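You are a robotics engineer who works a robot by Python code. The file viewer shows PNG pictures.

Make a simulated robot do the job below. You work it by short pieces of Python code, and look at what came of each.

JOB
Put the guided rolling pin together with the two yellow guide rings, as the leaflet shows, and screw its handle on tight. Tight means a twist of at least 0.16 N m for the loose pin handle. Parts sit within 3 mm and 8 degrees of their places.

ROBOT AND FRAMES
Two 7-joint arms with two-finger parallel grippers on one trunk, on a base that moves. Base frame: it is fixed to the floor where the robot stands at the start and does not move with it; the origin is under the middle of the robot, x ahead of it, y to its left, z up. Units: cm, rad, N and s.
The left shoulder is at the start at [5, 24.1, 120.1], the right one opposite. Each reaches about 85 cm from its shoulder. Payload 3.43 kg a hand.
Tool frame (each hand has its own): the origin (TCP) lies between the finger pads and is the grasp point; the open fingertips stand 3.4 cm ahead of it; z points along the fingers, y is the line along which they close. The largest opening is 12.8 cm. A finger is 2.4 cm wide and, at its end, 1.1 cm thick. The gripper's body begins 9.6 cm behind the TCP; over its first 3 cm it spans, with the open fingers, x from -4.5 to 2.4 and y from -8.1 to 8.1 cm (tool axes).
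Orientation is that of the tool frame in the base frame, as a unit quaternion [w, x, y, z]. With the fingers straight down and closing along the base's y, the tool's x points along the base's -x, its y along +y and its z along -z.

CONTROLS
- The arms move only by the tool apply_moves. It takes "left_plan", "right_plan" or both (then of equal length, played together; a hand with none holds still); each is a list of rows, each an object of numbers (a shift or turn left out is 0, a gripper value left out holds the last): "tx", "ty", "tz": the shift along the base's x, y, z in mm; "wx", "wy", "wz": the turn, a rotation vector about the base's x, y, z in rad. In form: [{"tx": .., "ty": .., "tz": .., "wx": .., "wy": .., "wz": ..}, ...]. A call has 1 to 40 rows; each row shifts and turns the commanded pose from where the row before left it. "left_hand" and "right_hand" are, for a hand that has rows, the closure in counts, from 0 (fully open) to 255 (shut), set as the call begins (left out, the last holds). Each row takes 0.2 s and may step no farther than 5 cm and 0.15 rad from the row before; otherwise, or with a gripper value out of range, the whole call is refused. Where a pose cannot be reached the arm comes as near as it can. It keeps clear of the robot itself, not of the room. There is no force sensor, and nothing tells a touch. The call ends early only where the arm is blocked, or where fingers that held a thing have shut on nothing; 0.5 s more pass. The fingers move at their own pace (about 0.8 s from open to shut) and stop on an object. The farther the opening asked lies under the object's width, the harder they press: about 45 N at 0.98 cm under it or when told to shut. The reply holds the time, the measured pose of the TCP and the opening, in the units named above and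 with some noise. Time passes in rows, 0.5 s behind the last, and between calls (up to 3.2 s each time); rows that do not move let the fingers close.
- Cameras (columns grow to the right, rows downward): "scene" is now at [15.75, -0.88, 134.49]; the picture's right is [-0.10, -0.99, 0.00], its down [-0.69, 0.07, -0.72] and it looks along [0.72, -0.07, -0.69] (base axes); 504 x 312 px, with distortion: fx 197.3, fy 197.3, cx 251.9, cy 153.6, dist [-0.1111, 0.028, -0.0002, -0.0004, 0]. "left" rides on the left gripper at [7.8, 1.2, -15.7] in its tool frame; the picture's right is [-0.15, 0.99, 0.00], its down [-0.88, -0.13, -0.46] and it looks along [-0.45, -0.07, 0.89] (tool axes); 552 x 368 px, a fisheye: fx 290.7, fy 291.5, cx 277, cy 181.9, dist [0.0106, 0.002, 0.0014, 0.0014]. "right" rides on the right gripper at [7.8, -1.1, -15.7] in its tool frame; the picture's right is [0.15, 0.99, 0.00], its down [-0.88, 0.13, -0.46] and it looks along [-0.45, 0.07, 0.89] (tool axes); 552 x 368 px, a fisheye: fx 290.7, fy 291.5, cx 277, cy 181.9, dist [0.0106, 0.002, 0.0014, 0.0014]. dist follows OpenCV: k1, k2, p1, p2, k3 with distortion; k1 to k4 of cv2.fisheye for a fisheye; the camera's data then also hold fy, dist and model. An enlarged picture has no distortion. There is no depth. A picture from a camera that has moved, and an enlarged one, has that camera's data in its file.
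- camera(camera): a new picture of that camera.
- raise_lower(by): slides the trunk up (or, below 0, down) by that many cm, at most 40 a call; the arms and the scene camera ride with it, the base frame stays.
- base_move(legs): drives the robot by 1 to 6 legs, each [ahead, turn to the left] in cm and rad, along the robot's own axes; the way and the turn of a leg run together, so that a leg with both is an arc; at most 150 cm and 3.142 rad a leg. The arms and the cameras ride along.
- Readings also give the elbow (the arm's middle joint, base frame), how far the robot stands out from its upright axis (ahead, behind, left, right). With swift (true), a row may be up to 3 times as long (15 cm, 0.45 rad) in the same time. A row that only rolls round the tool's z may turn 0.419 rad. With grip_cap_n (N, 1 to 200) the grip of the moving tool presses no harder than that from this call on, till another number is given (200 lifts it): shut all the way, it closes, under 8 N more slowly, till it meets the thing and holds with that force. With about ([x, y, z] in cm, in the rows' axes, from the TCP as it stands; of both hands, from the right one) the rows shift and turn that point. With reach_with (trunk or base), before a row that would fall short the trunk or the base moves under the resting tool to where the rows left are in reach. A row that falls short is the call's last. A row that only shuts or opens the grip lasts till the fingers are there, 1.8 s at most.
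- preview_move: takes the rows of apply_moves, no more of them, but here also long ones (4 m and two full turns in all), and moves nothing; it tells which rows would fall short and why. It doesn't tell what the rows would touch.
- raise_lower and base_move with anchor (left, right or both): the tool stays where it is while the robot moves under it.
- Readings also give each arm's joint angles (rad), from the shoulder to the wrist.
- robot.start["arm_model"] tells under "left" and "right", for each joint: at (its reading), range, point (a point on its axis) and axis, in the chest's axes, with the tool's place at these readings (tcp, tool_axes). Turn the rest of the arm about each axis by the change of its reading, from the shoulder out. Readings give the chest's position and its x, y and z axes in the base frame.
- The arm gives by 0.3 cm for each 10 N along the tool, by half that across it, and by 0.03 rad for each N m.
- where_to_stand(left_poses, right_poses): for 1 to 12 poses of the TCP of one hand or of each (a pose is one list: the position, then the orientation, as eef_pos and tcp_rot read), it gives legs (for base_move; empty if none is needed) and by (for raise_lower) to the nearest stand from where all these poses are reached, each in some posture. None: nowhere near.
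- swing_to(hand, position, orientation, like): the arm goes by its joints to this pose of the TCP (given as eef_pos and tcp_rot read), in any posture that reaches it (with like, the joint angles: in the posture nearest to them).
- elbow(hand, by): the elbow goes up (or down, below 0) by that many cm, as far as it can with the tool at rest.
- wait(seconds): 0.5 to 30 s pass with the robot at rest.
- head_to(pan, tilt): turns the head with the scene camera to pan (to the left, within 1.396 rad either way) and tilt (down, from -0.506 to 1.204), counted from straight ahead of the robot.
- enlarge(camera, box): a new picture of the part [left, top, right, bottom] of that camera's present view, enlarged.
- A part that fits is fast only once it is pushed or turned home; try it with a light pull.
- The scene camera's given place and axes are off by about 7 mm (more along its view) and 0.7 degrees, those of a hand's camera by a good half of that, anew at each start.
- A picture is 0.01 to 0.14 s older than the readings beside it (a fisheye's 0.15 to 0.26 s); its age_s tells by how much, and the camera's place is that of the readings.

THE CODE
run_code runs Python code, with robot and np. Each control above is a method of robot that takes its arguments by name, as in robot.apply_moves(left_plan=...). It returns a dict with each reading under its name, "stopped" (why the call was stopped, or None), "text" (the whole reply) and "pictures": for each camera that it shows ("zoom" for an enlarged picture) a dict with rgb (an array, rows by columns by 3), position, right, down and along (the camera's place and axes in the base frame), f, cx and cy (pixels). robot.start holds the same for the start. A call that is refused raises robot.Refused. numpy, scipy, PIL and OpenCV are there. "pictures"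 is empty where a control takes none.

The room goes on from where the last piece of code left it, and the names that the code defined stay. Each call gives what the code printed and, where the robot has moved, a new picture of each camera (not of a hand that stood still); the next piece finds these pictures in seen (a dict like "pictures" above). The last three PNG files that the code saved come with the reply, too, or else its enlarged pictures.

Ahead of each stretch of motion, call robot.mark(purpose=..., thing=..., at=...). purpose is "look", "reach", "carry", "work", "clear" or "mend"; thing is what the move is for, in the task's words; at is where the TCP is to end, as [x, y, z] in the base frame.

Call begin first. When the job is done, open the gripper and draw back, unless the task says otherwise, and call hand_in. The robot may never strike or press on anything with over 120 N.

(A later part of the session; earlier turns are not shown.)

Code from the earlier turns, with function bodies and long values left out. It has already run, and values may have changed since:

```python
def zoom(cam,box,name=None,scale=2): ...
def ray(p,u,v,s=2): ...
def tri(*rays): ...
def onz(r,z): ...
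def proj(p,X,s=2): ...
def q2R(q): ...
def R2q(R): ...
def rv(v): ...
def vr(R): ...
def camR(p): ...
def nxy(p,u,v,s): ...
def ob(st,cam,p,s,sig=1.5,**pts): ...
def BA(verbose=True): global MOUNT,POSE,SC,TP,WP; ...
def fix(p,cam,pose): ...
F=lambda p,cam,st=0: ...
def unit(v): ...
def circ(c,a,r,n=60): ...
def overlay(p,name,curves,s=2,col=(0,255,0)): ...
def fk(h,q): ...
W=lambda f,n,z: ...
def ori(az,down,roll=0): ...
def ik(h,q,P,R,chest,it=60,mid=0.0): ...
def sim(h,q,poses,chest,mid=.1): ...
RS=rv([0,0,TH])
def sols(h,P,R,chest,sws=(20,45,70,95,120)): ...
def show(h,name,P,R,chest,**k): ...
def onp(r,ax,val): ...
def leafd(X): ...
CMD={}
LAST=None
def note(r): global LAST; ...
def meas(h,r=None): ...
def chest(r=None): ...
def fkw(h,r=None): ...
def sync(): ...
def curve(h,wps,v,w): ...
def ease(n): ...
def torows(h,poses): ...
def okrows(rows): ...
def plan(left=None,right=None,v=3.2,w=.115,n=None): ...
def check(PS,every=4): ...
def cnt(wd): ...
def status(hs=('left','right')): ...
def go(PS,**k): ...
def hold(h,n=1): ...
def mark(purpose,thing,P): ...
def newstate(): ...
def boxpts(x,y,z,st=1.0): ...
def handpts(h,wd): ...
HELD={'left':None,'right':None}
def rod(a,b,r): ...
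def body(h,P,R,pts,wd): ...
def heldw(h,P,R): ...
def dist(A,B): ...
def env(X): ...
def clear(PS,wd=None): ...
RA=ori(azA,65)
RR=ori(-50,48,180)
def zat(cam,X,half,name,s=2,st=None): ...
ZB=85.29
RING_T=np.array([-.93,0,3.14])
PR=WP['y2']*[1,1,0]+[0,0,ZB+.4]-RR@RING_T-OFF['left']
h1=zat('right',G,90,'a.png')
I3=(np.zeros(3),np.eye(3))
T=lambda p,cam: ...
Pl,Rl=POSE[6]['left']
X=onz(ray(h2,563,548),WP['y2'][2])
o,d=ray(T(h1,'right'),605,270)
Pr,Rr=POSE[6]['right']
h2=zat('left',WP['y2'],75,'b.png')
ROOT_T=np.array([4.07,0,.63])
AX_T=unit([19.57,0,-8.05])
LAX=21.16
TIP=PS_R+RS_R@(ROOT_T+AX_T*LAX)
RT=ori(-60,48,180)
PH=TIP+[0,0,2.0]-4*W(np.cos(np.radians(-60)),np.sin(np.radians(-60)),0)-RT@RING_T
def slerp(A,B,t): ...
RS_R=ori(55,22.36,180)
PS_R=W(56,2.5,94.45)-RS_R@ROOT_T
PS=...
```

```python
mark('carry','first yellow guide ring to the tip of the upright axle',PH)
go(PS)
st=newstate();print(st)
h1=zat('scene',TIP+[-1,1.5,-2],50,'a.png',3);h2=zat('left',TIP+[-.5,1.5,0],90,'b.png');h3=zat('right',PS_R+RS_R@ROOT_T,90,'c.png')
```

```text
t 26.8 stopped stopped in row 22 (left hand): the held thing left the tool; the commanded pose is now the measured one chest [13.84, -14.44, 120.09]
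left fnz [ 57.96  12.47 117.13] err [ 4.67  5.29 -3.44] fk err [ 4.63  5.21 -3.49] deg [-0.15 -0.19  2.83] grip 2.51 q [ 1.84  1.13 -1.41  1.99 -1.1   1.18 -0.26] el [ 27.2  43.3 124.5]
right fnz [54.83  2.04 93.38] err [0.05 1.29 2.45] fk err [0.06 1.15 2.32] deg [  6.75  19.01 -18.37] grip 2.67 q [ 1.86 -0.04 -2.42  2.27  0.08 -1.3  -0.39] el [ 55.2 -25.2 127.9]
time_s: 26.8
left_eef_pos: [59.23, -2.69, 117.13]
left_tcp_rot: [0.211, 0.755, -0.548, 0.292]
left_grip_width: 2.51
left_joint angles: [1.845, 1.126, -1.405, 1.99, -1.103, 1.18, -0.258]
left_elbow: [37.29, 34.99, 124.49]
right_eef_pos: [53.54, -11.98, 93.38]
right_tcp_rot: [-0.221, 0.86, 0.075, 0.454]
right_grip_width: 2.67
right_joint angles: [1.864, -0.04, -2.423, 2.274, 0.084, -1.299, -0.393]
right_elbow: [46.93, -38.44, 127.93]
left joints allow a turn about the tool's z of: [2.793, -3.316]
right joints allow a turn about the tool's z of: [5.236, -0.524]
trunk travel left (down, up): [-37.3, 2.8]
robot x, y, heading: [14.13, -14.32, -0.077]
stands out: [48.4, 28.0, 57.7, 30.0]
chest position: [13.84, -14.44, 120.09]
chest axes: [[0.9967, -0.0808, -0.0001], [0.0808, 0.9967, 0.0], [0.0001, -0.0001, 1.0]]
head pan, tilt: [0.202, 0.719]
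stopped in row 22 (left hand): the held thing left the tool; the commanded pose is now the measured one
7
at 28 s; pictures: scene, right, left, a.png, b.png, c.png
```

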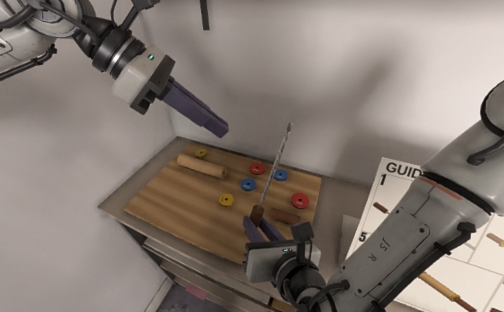

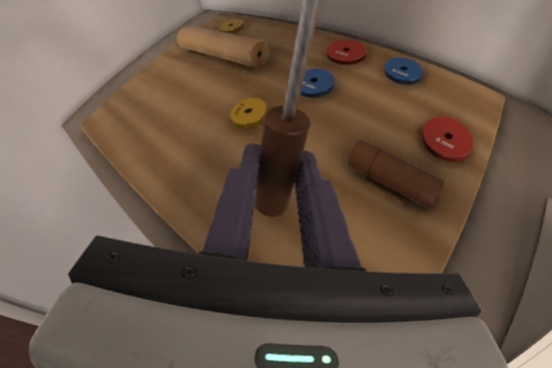

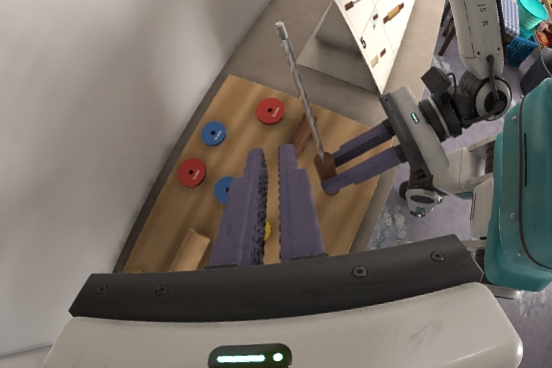

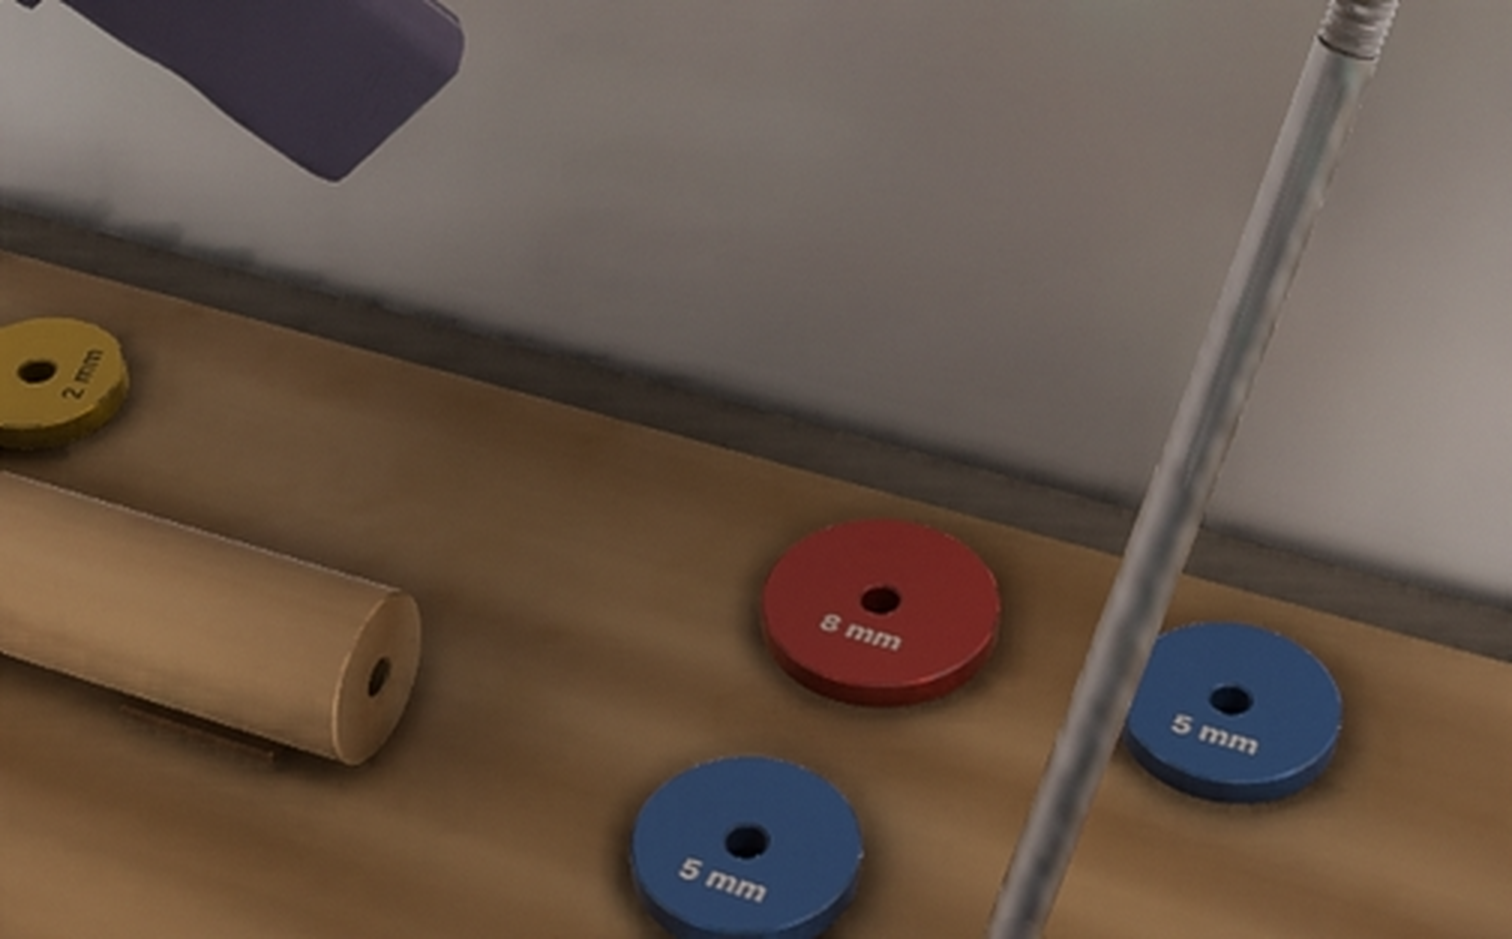

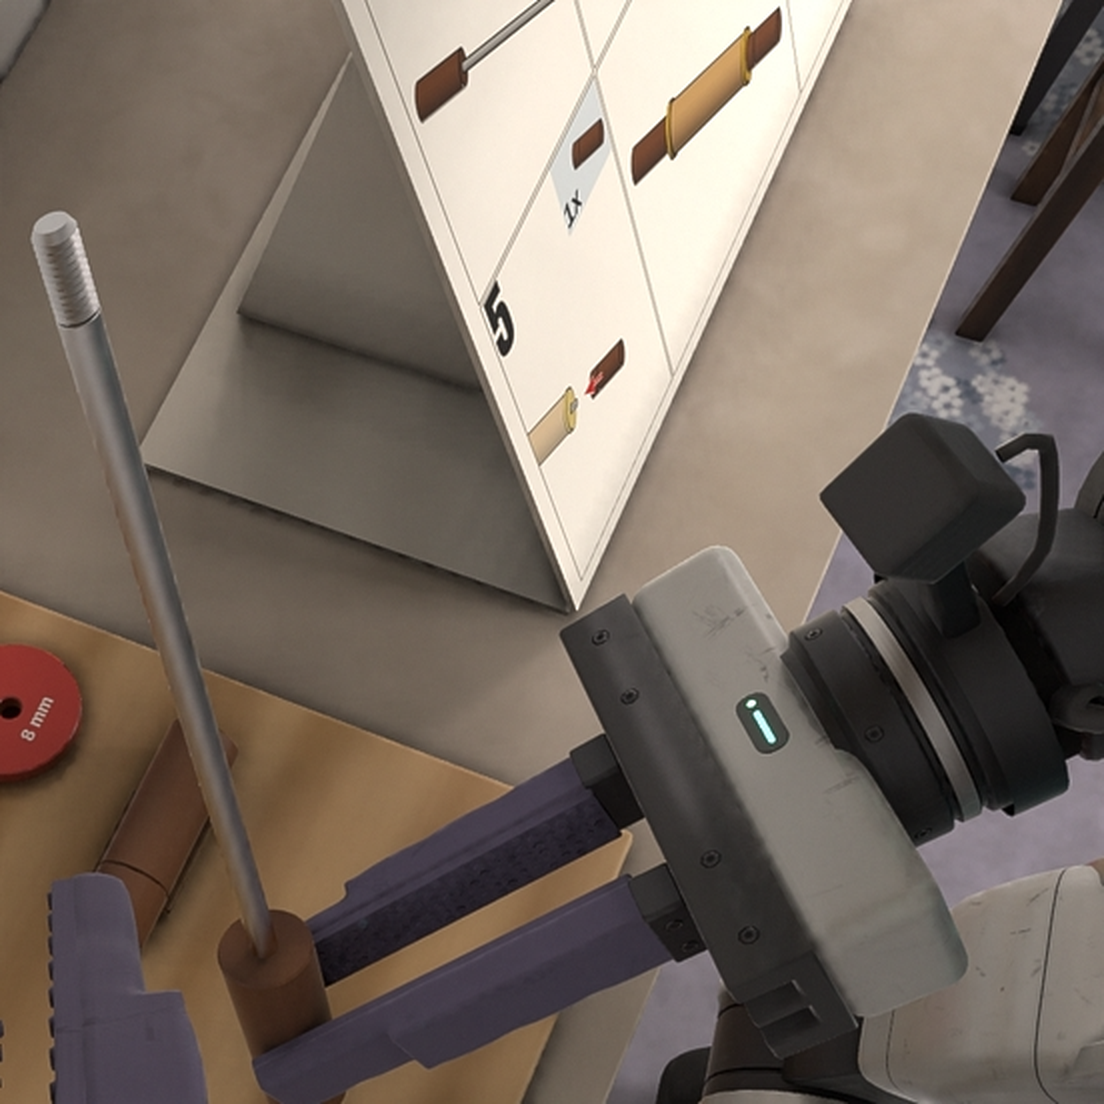

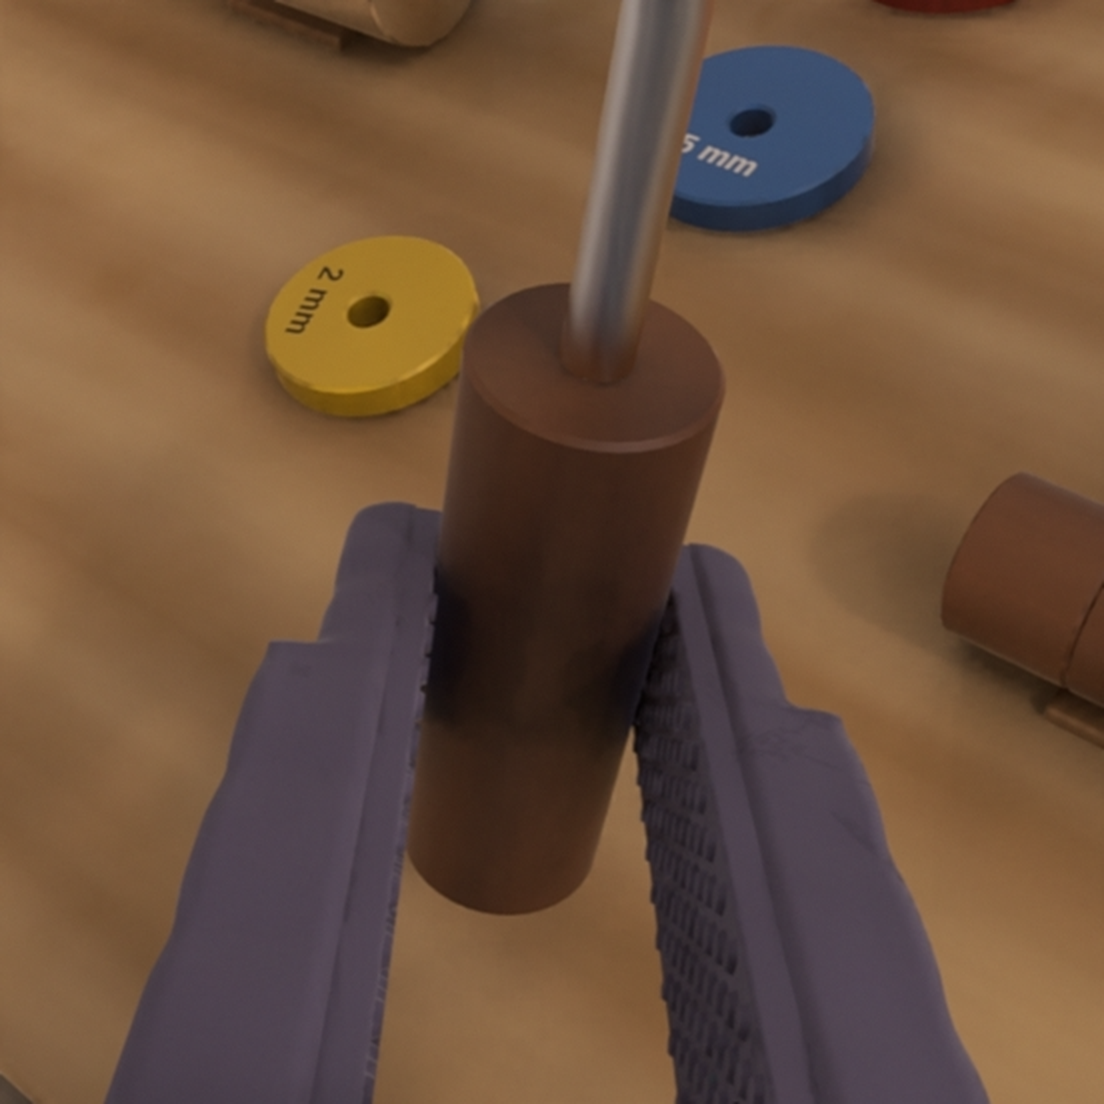

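```python
sync();HELD['left']=None
ob(7,'scene',h1,3,3,y1=(36,371),red2=(880,599),blue2=(1231,699),blue=(746,841),bh=(378,677))
for k,(u,v) in dict(y1=(36,371),red2=(880,599),blue2=(1231,699),blue=(746,841),bh=(378,677)).items(): print(k,RS.T@(onz(ray(h1,u,v,3),WP[k][2])-WP[k]))
X=onz(ray(h3,368,311),86.06);Xb=onz(ray(h3,752,121),86.05);print(RS.T@X,RS.T@(Xb-WP['blue']))
RING=X-(Xb-WP['blue'])
o,d=ray(T(h3,'right'),599,358);print('root in tool',o-d*o[1]/d[1])
g1=zoom('left',[225,120,325,220],'a.png');g2=zoom('scene',[190,105,250,145],'b.png');g3=zat('scene',W(64,-1.3,115),20,'c.png')
RV=ori(-45,90,180);PV=RING*[1,1,0]+[0,0,ZB+3.4]
PS=plan(left=[(W(60.5,15.5,104),slerp(CMD['left'][1],RV,.7)),(PV+[0,0,3],RV)]);check(PS);clear(PS,dict(left=6.6))
```

```text
y1 [-0.04  0.02  0.  ]
red2 [-0.03  0.04  0.  ]
blue2 [-0.03 -0.01  0.  ]
blue [-0.02  0.04  0.  ]
bh [-0.    0.01  0.  ]
[63.48 15.33 86.06] [0.22 0.04 0.01]
root in tool [4.12 0.   0.44]
every row is in reach
l 3 [ 1.85  0.96 -1.55  1.89 -1.28  1.37 -0.12] e0.000 tcp [ 59.4  14.9 109.4] el [ 32.  41. 125.] wr [ 54.  22. 131.] cam [ 59.  13. 127.]
l 7 [ 1.72  0.71 -1.75  1.7  -1.46  1.4  -0.01] e0.000 tcp [62.  15.5 97. ] el [ 39.  37. 123.] wr [ 61.  17. 121.] cam [ 66.   9. 114.]
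l 10 [ 1.63  0.61 -1.81  1.58 -1.52  1.37 -0.  ] e0.000 tcp [63.3 15.3 91.7] el [ 41.  35. 121.] wr [ 63.  15. 115.] cam [ 68.   8. 108.]
{'l_wall': (3.7, 0), 'l_shelf': (5.2, 2), 'l_table': (3.2, 10), 'r_shelf': (6.9, 10), 'r_table': (4.9, 10), 'rheld_table': (3.2, 0), 'arms': (6.1, 8), 'rheld_larm': (5.9, 7)}
at 28 s; pictures: scene, a.png, b.png, c.png
```

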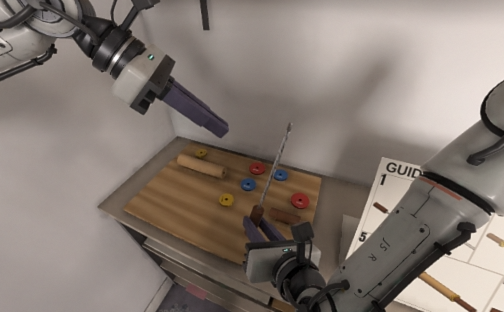

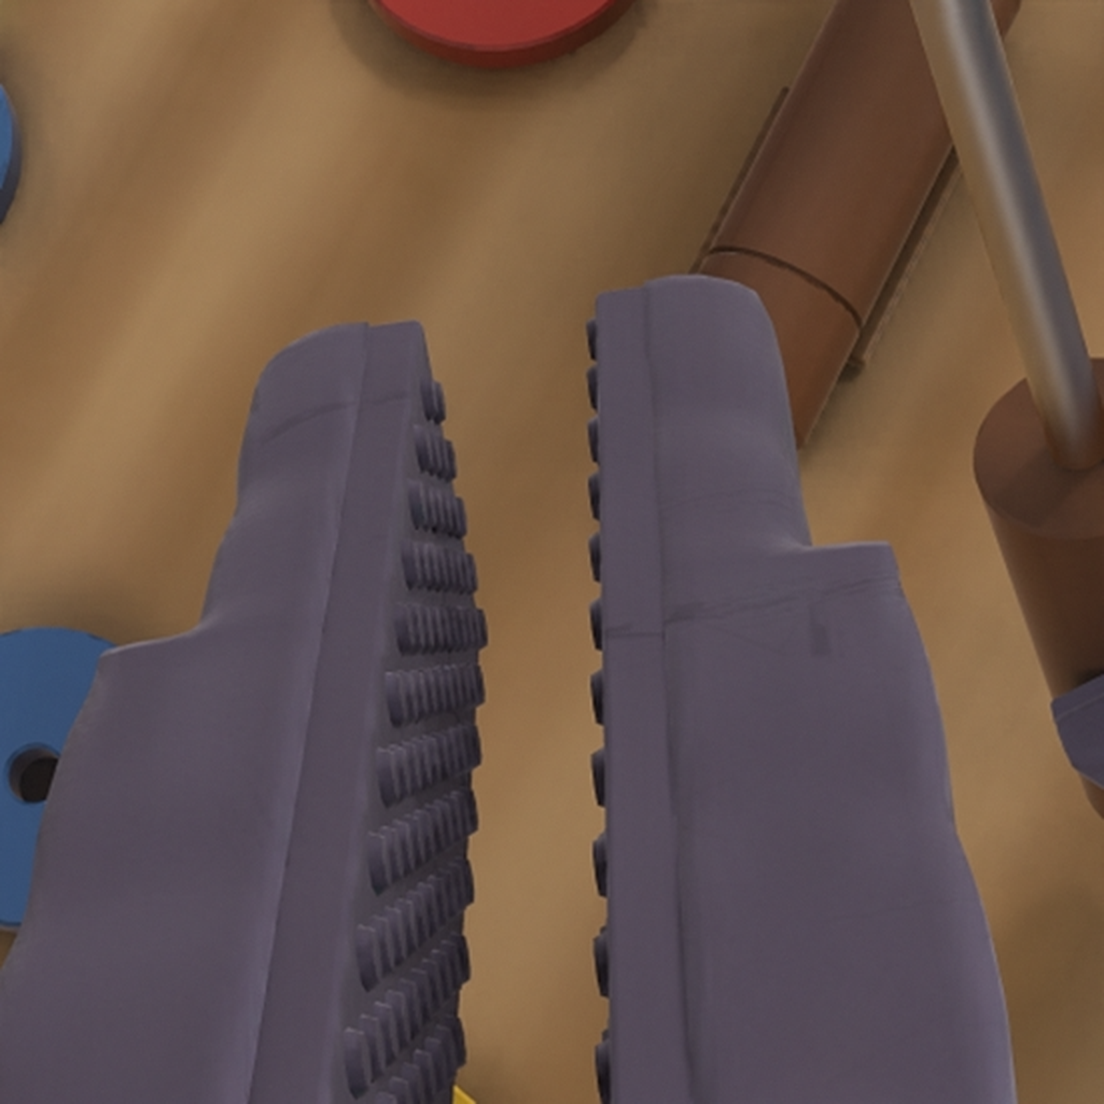

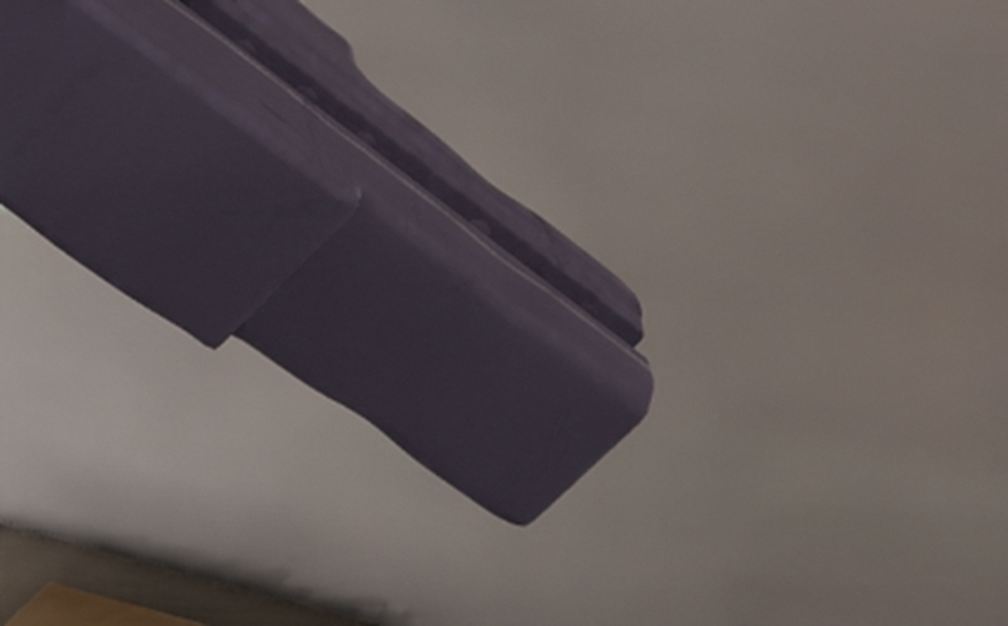

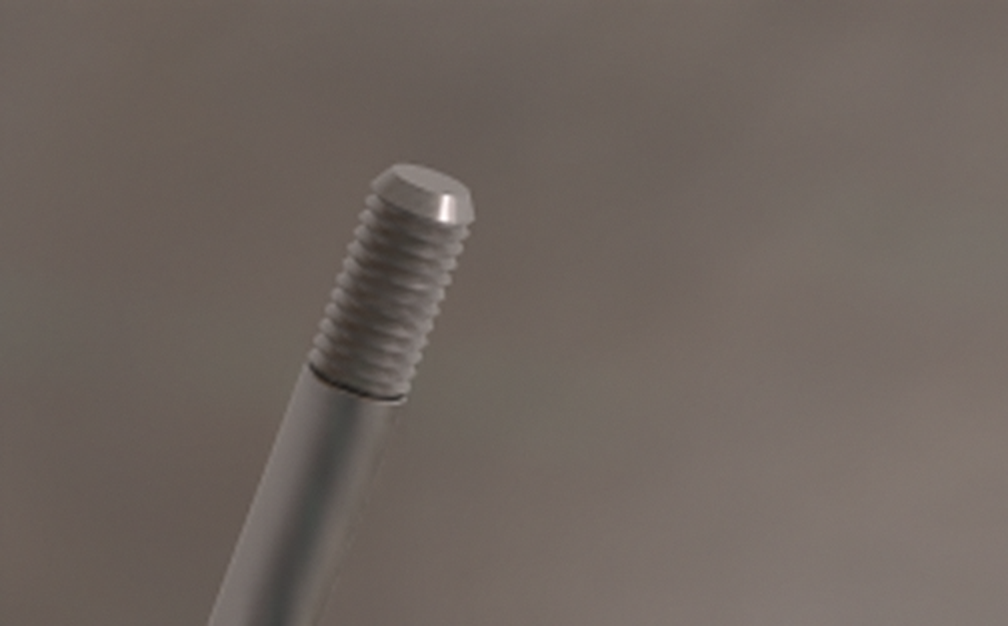

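```python
X,e=tri(ray(g3,429,181),ray(h2,56,222));Pr,Rr=POSE[7]['right'];print('tip in right tool',Rr.T@(X-Pr),e)
mark('mend','fallen yellow guide ring',PV)
go(PS,left_hand=cnt(6.4))
st=newstate();print(st)
h1=zat('left',RING,70,'a.png');h2=zat('right',RING+[0,0,1.5],50,'b.png');h3=zat('scene',RING+[0,0,1.5],28,'c.png')
def tips(h,wd=None,S=None):
    P,R=(S or POSE[max(POSE)])[h];o=(wd or LAST[h+'_grip_width'])/2+.07;return [P+R@[a*1.12,b*o,3.4] for a in(1,-1) for b in(1,-1)]
for p,n in((h1,'a'),(h2,'b'),(h3,'c')): overlay(p,n+'.png',[circ(RING,[0,0,1],2.2),circ(RING,[0,0,1],.5,16),tips('left')])
```

```text
tip in right tool [23.62 -0.17 -7.23] [0.05 0.05]
t 30.7 stopped None chest [13.92, -14.3, 120.15]
left fnz [63.21 15.33 91.73] err [-0.05  0.04  0.04] fk err [ 0.    0.05 -0.06] deg [-0.08  0.14  0.16] grip 6.36 q [ 1.64  0.6  -1.82  1.58 -1.51  1.36  0.  ] el [ 41.4  34.9 121.5]
8
at 31 s; pictures: scene, left, a.png, b.png, c.png
```

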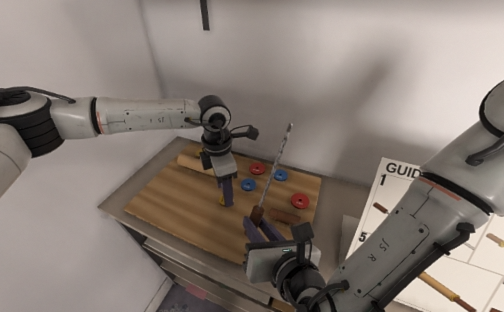

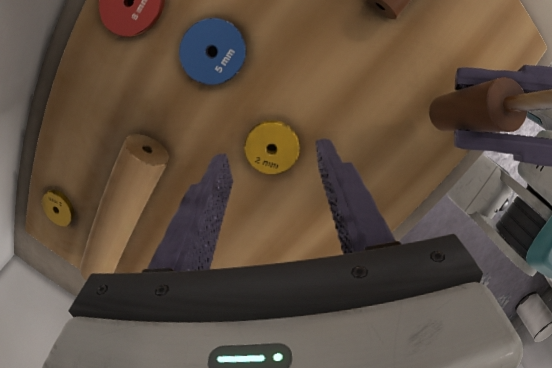

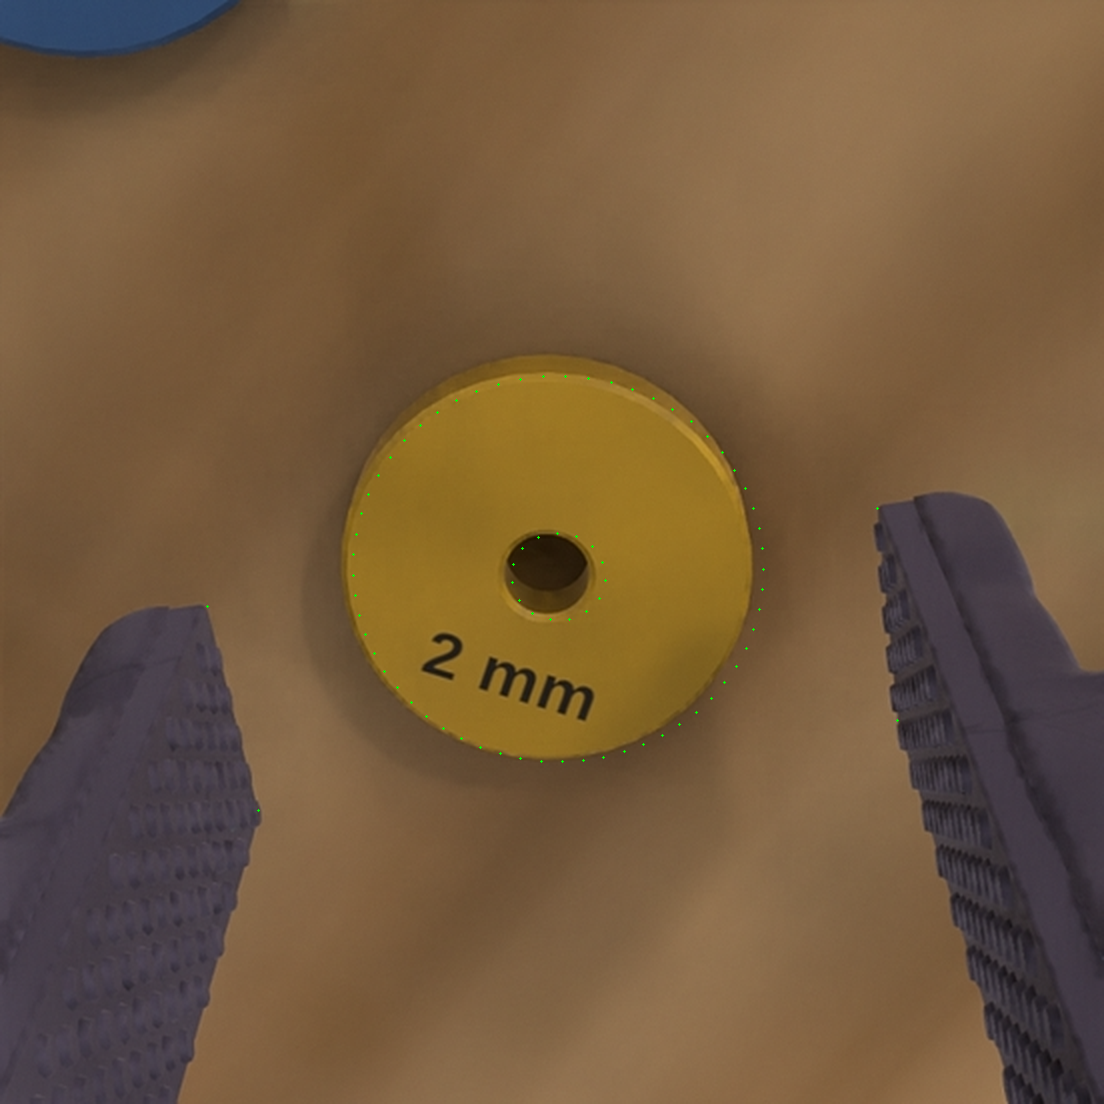

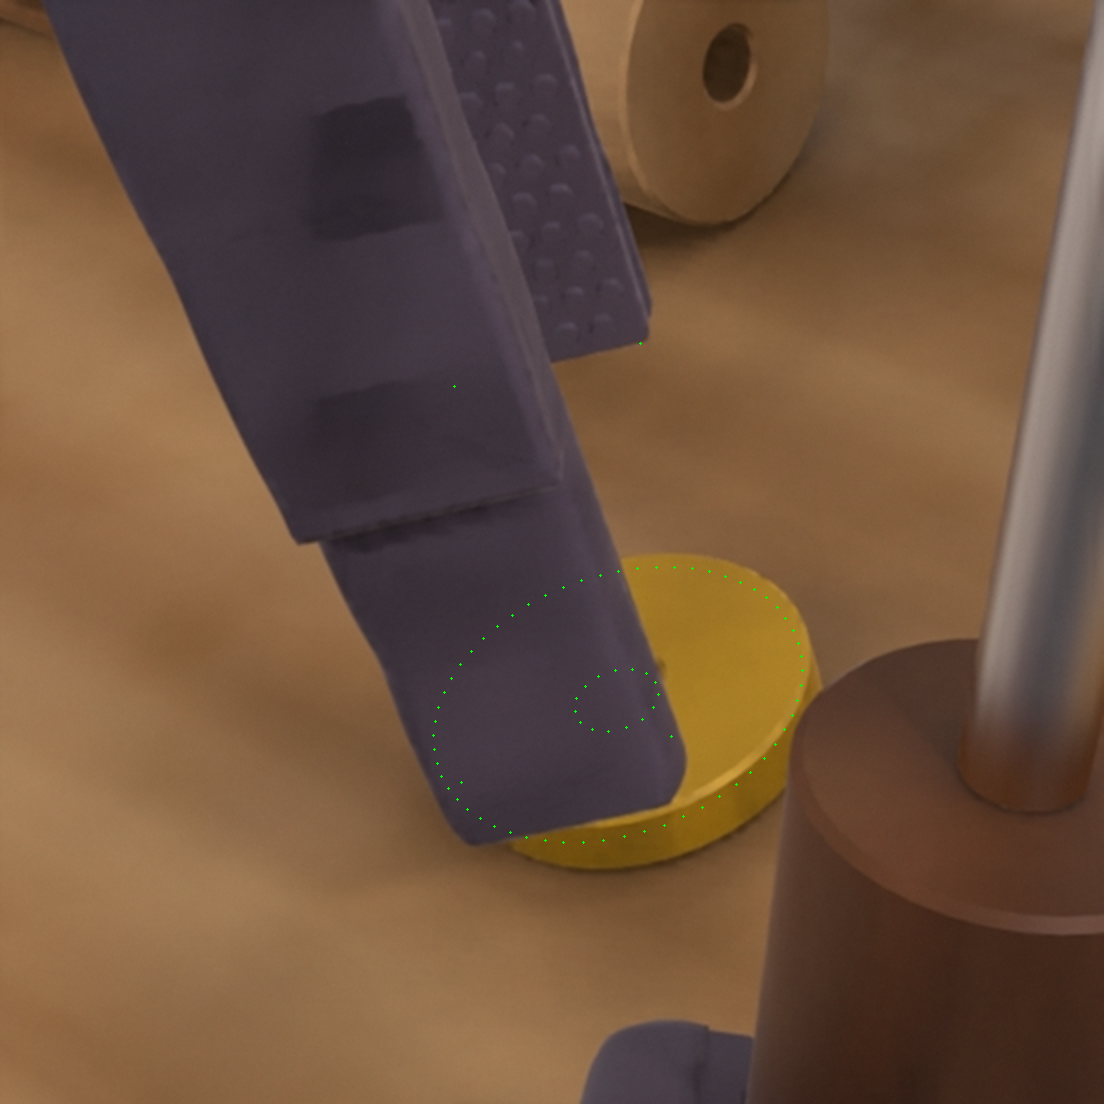

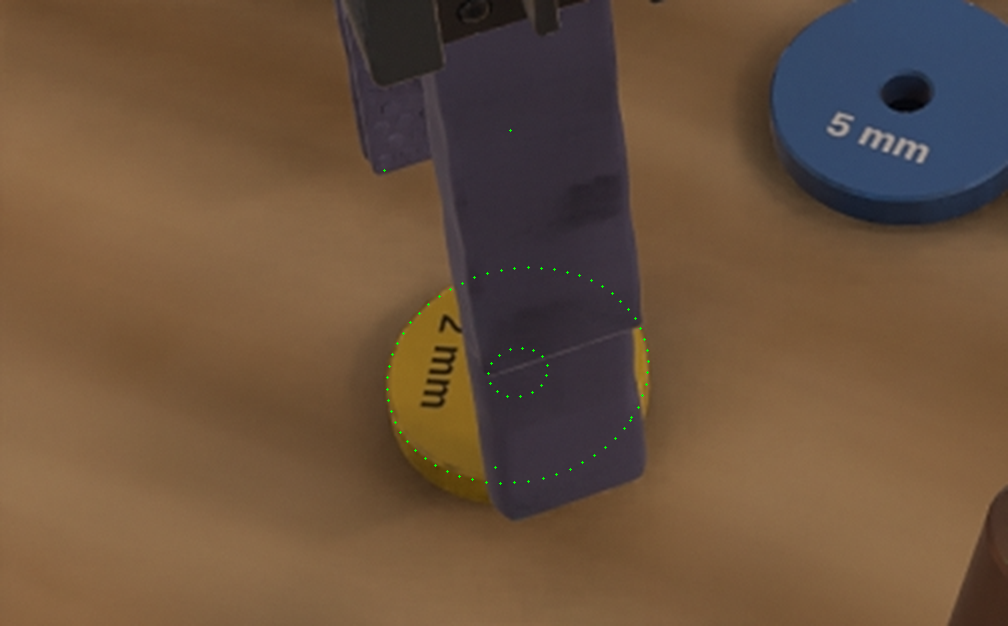

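```python
P=CMD['left'][0]+[0,0,-3.05]-.12*RV[:,1]
go(plan(left=[(P,RV)],v=1.2))
go(hold('left'),left_hand=255,grip_cap_n=25)
BOXR=[210,110,340,240]
k0=zoom('left',BOXR,'a.png')
go(plan(left=[(P+[0,0,2.5],RV)],v=1.2))
k1=zoom('left',BOXR,'b.png')
st=newstate();h2=zat('right',RING+[0,0,2.5],50,'c.png')
```

```text
t 32.0 stopped None chest [13.89, -14.31, 120.16]
left fnz [63.32 15.4  88.87] err [-0.02  0.03  0.23] fk err [0.01 0.01 0.12] deg [0.03 0.11 0.16] grip 6.36 q [ 1.58  0.59 -1.84  1.55 -1.55  1.31  0.  ] el [ 41.2  34.4 119.8]
t 33.5 stopped None chest [13.89, -14.31, 120.15]
left fnz [63.36 15.4  88.87] err [0.01 0.03 0.23] fk err [ 0.06 -0.03  0.11] deg [0.03 0.11 0.25] grip 4.29 q [ 1.58  0.59 -1.84  1.55 -1.55  1.31  0.  ] el [ 41.2  34.4 119.8]
t 34.7 stopped None chest [13.94, -14.3, 120.15]
left fnz [63.3  15.36 91.09] err [-0.05 -0.02 -0.05] fk err [ 0.04  0.08 -0.06] deg [0.03 0.11 0.25] grip 4.29 q [ 1.62  0.6  -1.81  1.57 -1.53  1.36  0.  ] el [ 41.   34.9 120.7]
at 35 s; pictures: scene, left, a.png, b.png, c.png
```

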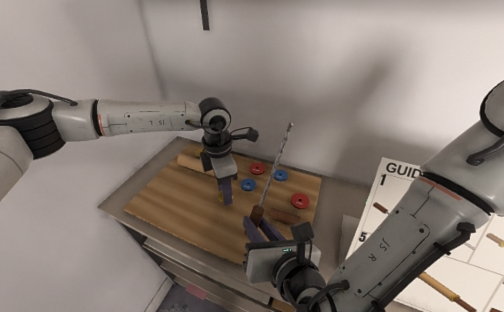

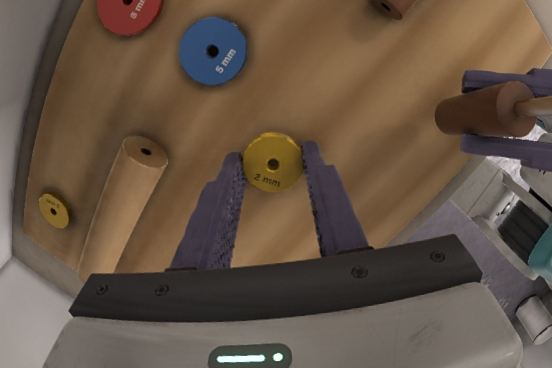

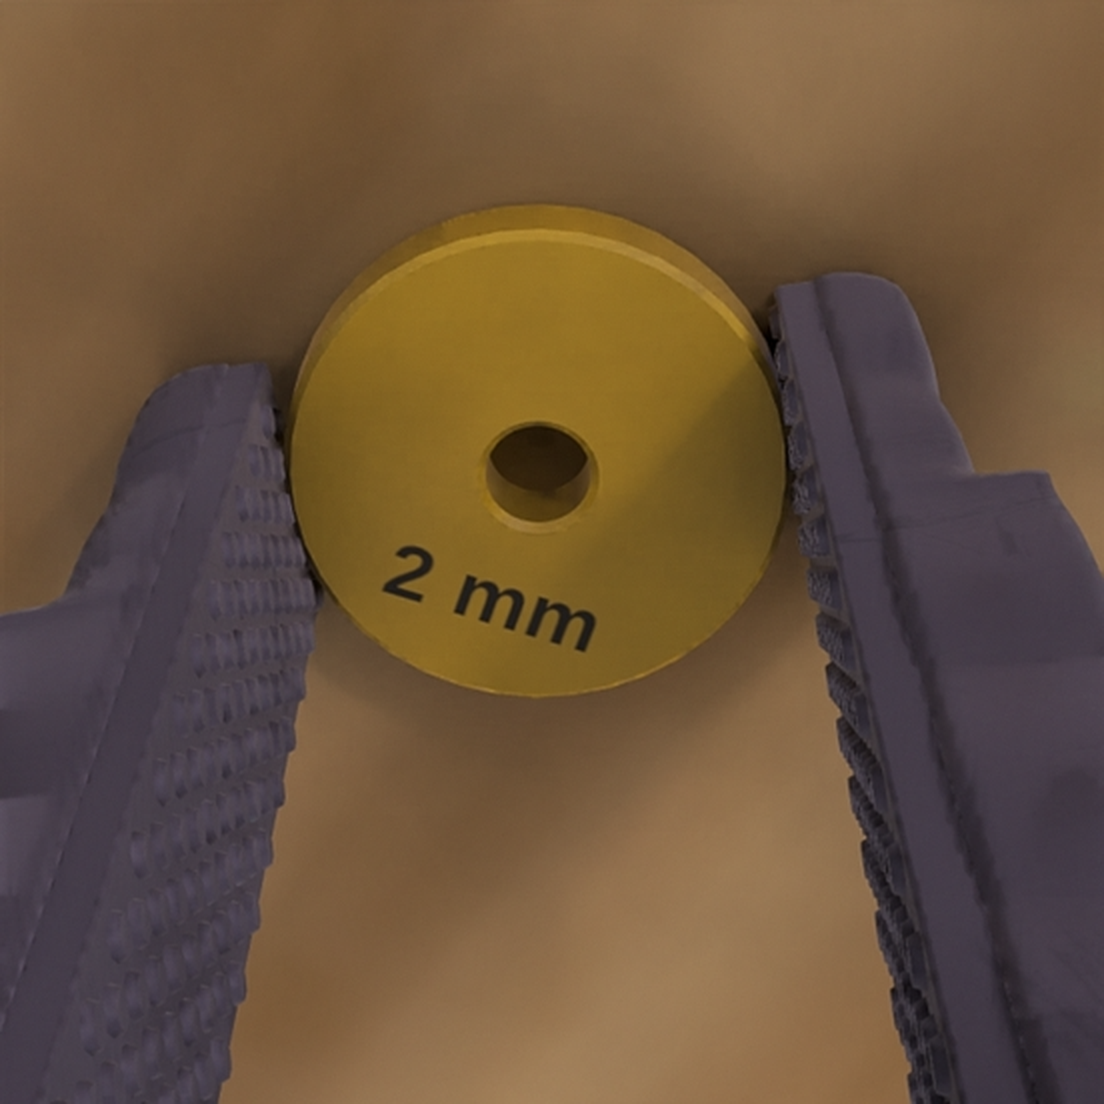

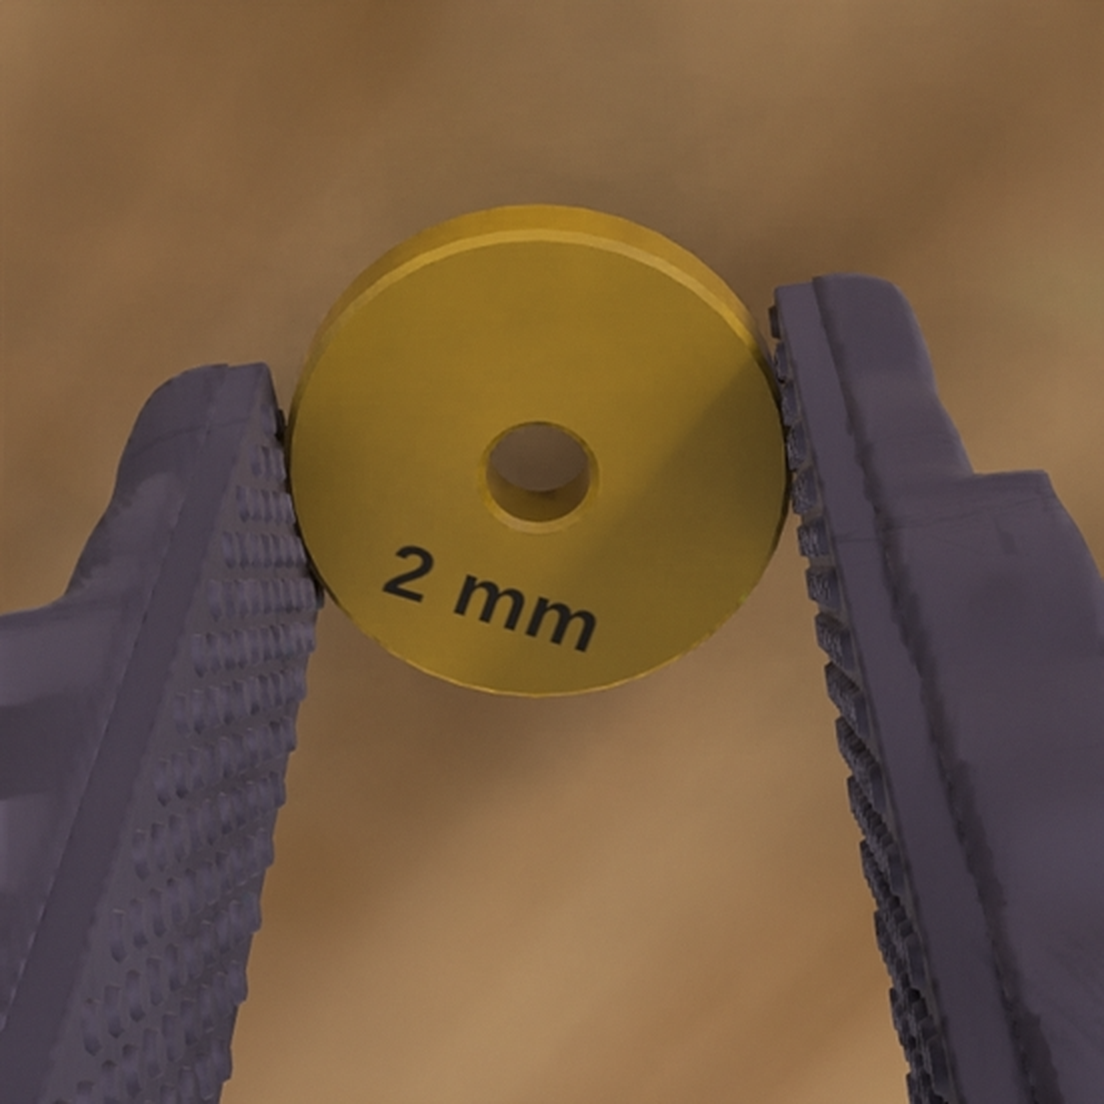

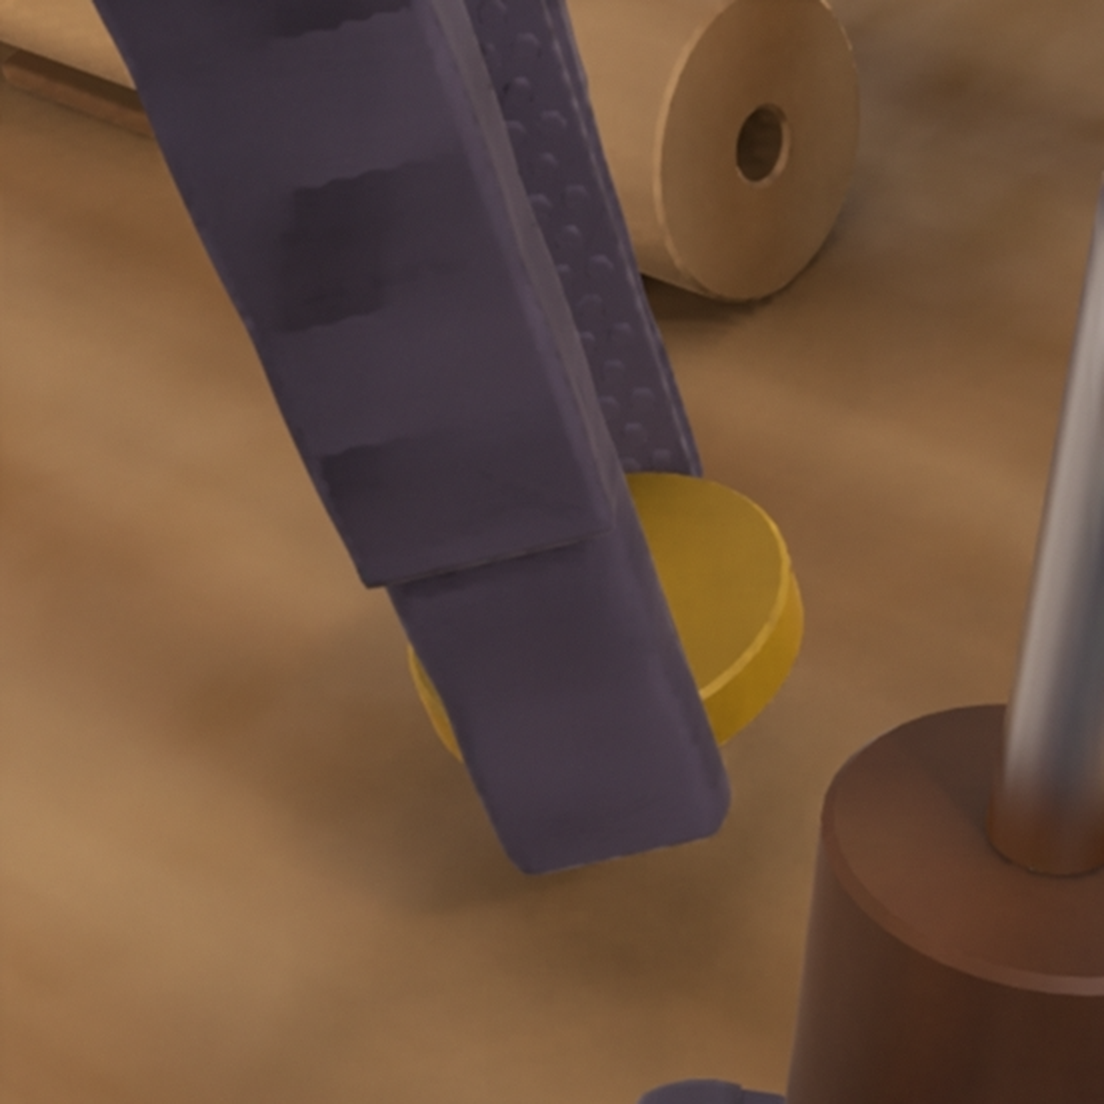

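```python
o,d=ray(T(k1,'left'),539,477);RTOP=o+d*(2.62-o[2])/d[2];print(RTOP)
ROOT_T=np.array([4.1,0,.55]);TIP_T=np.array([23.62,-.1,-7.23]);AX_T=unit(TIP_T-ROOT_T)
HELD['right']=np.vstack([rod(ROOT_T,TIP_T,.4),rod(ROOT_T,ROOT_T-AX_T*7.1,1.4)])
HELD['left']=np.c_[circ([0,0,3],[0,0,1],1.8,12),np.full(12,.4)]
def tilt(az,deg): return rv(np.radians(deg)*W(-np.sin(np.radians(az)),np.cos(np.radians(az)),0))
TL=tilt(110,25)
R_R=TL@ori(45,21.7,180);P_R=W(57,.5,94.8)-R_R@ROOT_T;TIP=P_R+R_R@TIP_T;print(RS.T@TIP)
R_L=TL@ori(-50,90,180);PH=TIP-R_L@[2.5,0,3.4+1.6]
PS=plan(right=[(P_R,R_R)],left=[(W(60,18,106),slerp(RV,R_L,.45)),(PH+W(1,2.5,-1.5),slerp(RV,R_L,.95)),(PH,R_L)],v=2.8)
check(PS,3);clear(PS)
for (P,R),(Pl,Rl) in zip(PS['right'],PS['left']): print(Rl.T@(P+R@TIP_T-Pl))
```

```text
[0.03 0.02 2.62]
[ 53.89   8.9  113.81]
every row is in reach
l 2 [ 1.7   0.7  -1.76  1.63 -1.45  1.41 -0.06] e0.000 tcp [62.8 16.9 96.4] el [ 39.  37. 123.] wr [ 62.  18. 120.] cam [ 67.  11. 113.]
l 5 [ 1.82  0.85 -1.65  1.73 -1.31  1.49 -0.11] e0.000 tcp [ 60.4  18.  104.9] el [ 35.  40. 125.] wr [ 59.  22. 128.] cam [ 64.  14. 122.]
l 8 [ 1.92  1.02 -1.52  1.89 -1.13  1.53 -0.1 ] e0.000 tcp [ 55.4  16.8 112.6] el [ 30.  42. 126.] wr [ 53.  24. 135.] cam [ 58.  15. 131.]
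l 11 [ 1.99  1.04 -1.45  1.99 -1.01  1.51  0.01] e0.000 tcp [ 51.8  13.2 117.1] el [ 29.  42. 128.] wr [ 48.  22. 139.] cam [ 53.  13. 135.]
l 12 [ 2.    1.03 -1.44  1.99 -1.    1.51  0.03] e0.000 tcp [ 51.6  12.6 117.3] el [ 29.  42. 128.] wr [ 48.  22. 139.] cam [ 53.  12. 135.]
r 2 [ 1.9  -0.08 -2.45  2.28  0.12 -1.31 -0.46] e0.000 tcp [55.   1.3 93.1] el [ 55. -24. 129.] wr [ 40. -13. 105.] cam [ 48.  -6. 109.]
r 5 [ 1.95 -0.16 -2.49  2.29  0.19 -1.33 -0.57] e0.000 tcp [55.4  0.1 92.7] el [ 54. -22. 130.] wr [ 40. -13. 105.] cam [ 47.  -5. 108.]
r 8 [ 1.99 -0.25 -2.54  2.3   0.25 -1.37 -0.69] e0.000 tcp [55.7 -1.2 92.3] el [ 52. -20. 131.] wr [ 39. -13. 104.] cam [ 46.  -4. 107.]
r 11 [ 2.   -0.31 -2.57  2.3   0.29 -1.4  -0.8 ] e0.001 tcp [56.  -2.2 91.9] el [ 51. -18. 131.] wr [ 39. -13. 104.] cam [ 45.  -4. 106.]
r 12 [ 2.   -0.3  -2.57  2.3   0.29 -1.41 -0.81] e0.000 tcp [56.1 -2.3 91.9] el [ 51. -18. 131.] wr [ 39. -14. 104.] cam [ 45.  -4. 106.]
{'l_wall': (4.3, 10), 'l_shelf': (3.8, 6), 'l_table': (3.4, 0), 'lheld_table': (3.4, 0), 'r_leaf': (8.3, 10), 'r_shelf': (6.5, 2), 'r_table': (3.2, 12), 'rheld_table': (1.9, 12), 'arms': (7.9, 0), 'rheld_larm': (2.6, 12), 'held_held': (1.4, 12)}
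[ 11.8   11.03 -24.27]
[ 12.    11.4  -22.38]
[ 12.2   11.7  -19.36]
[ 12.22  11.66 -15.99]
[ 11.98  11.3  -12.63]
[11.45 10.68 -9.32]
[10.68  9.74 -6.04]
[ 9.87  8.   -2.68]
[8.69 5.76 0.43]
[6.98 3.48 2.96]
[4.97 1.77 4.48]
[3.19 0.48 4.89]
[2.5 0.  5. ]
at 35 s; pictures: scene
```

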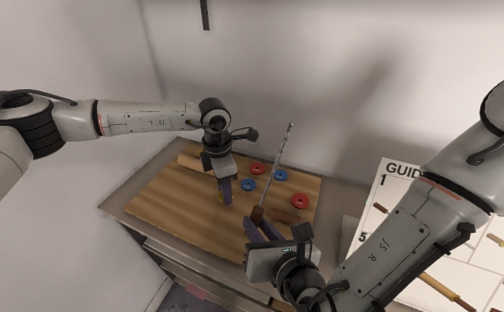

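```python
mark('carry','first yellow guide ring to the tip of the axle',PH)
r=note(robot.elbow(hand='right',by=-15));status(('right',))
PS=plan(right=[(P_R,R_R)],left=[(W(58,17.5,106),slerp(RV,R_L,.5)),(PH+W(.7,2.5,-1.2),slerp(RV,R_L,.95)),(PH,R_L)],v=2.6)
check(PS,5);clear(PS)
```

```text
t 36.1 stopped None chest [13.93, -14.29, 120.12]
right fnz [54.85  2.05 93.4 ] err [0.02 0.01 0.02] fk err [ 0.09  0.08 -0.11] deg [-0.01  0.04 -0.25] grip 2.67 q [ 1.33  0.36 -1.99  2.27 -0.03 -1.32 -1.1 ] el [ 55.9 -37.1 112. ]
every row is in reach
l 4 [ 1.76  0.82 -1.7   1.76 -1.38  1.44 -0.06] e0.000 tcp [ 60.2  17.3 100.7] el [ 36.  39. 124.] wr [ 59.  20. 124.] cam [ 64.  12. 118.]
l 9 [ 1.94  1.04 -1.51  1.93 -1.1   1.53 -0.08] e0.000 tcp [ 54.1  16.4 113.2] el [ 29.  43. 126.] wr [ 51.  24. 135.] cam [ 56.  15. 131.]
l 13 [ 2.    1.03 -1.44  1.99 -1.    1.51  0.03] e0.000 tcp [ 51.6  12.6 117.3] el [ 29.  42. 128.] wr [ 48.  22. 139.] cam [ 53.  12. 135.]
r 4 [ 1.4   0.33 -2.06  2.29  0.01 -1.38 -1.25] e0.000 tcp [55.2  0.6 92.9] el [ 57. -36. 114.] wr [ 40. -13. 105.] cam [ 48.  -5. 108.]
r 9 [ 1.49  0.26 -2.17  2.3   0.05 -1.48 -1.44] e0.000 tcp [55.8 -1.3 92.2] el [ 57. -34. 117.] wr [ 39. -13. 104.] cam [ 46.  -4. 107.]
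r 13 [ 1.53  0.22 -2.23  2.3   0.05 -1.54 -1.53] e0.000 tcp [56.1 -2.3 91.9] el [ 57. -33. 118.] wr [ 39. -14. 104.] cam [ 45.  -4. 106.]
{'l_wall': (4.2, 10), 'l_shelf': (5.5, 7), 'l_table': (3.2, 0), 'lheld_table': (3.2, 0), 'r_leaf': (6.0, 0), 'r_table': (3.2, 13), 'rheld_table': (1.9, 13), 'arms': (7.7, 0), 'rheld_larm': (2.6, 13), 'held_held': (1.4, 13)}
at 36 s; pictures: scene
```

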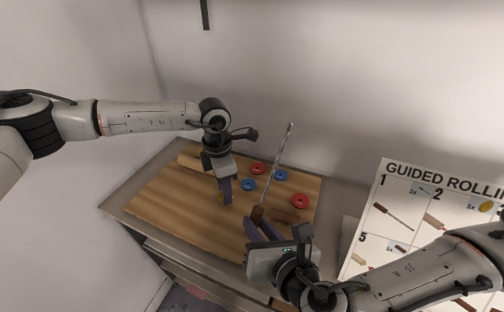

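```python
r=go(PS)
if r['stopped']: sync()
st=newstate();print(st)
k2=zoom('left',[200,60,360,220],'a.png');s2=zat('scene',TIP+W(-1,1.5,0),36,'b.png',3)
overlay(F(k2,'left',st),'a.png',[[TIP],tips('left')]);overlay(s2,'b.png',[[TIP],tips('left')],3)
```

```text
t 39.4 stopped None chest [13.76, -14.36, 120.23]
left fnz [ 51.62  12.6  117.23] err [-0.01  0.01 -0.12] fk err [-0.15 -0.09  0.03] deg [ 0.03 -0.1   0.02] grip 4.29 q [ 2.01  1.03 -1.45  2.   -1.    1.5   0.02] el [ 28.6  42.3 127.8]
right fnz [55.99 -2.24 91.75] err [-0.07  0.05 -0.14] fk err [-0.13 -0.11  0.03] deg [-0.07  0.02 -0.28] grip 2.67 q [ 1.52  0.23 -2.22  2.3   0.06 -1.54 -1.54] el [ 57.  -33.  117.2]
10
at 39 s; pictures: scene, right, left, a.png, b.png
```

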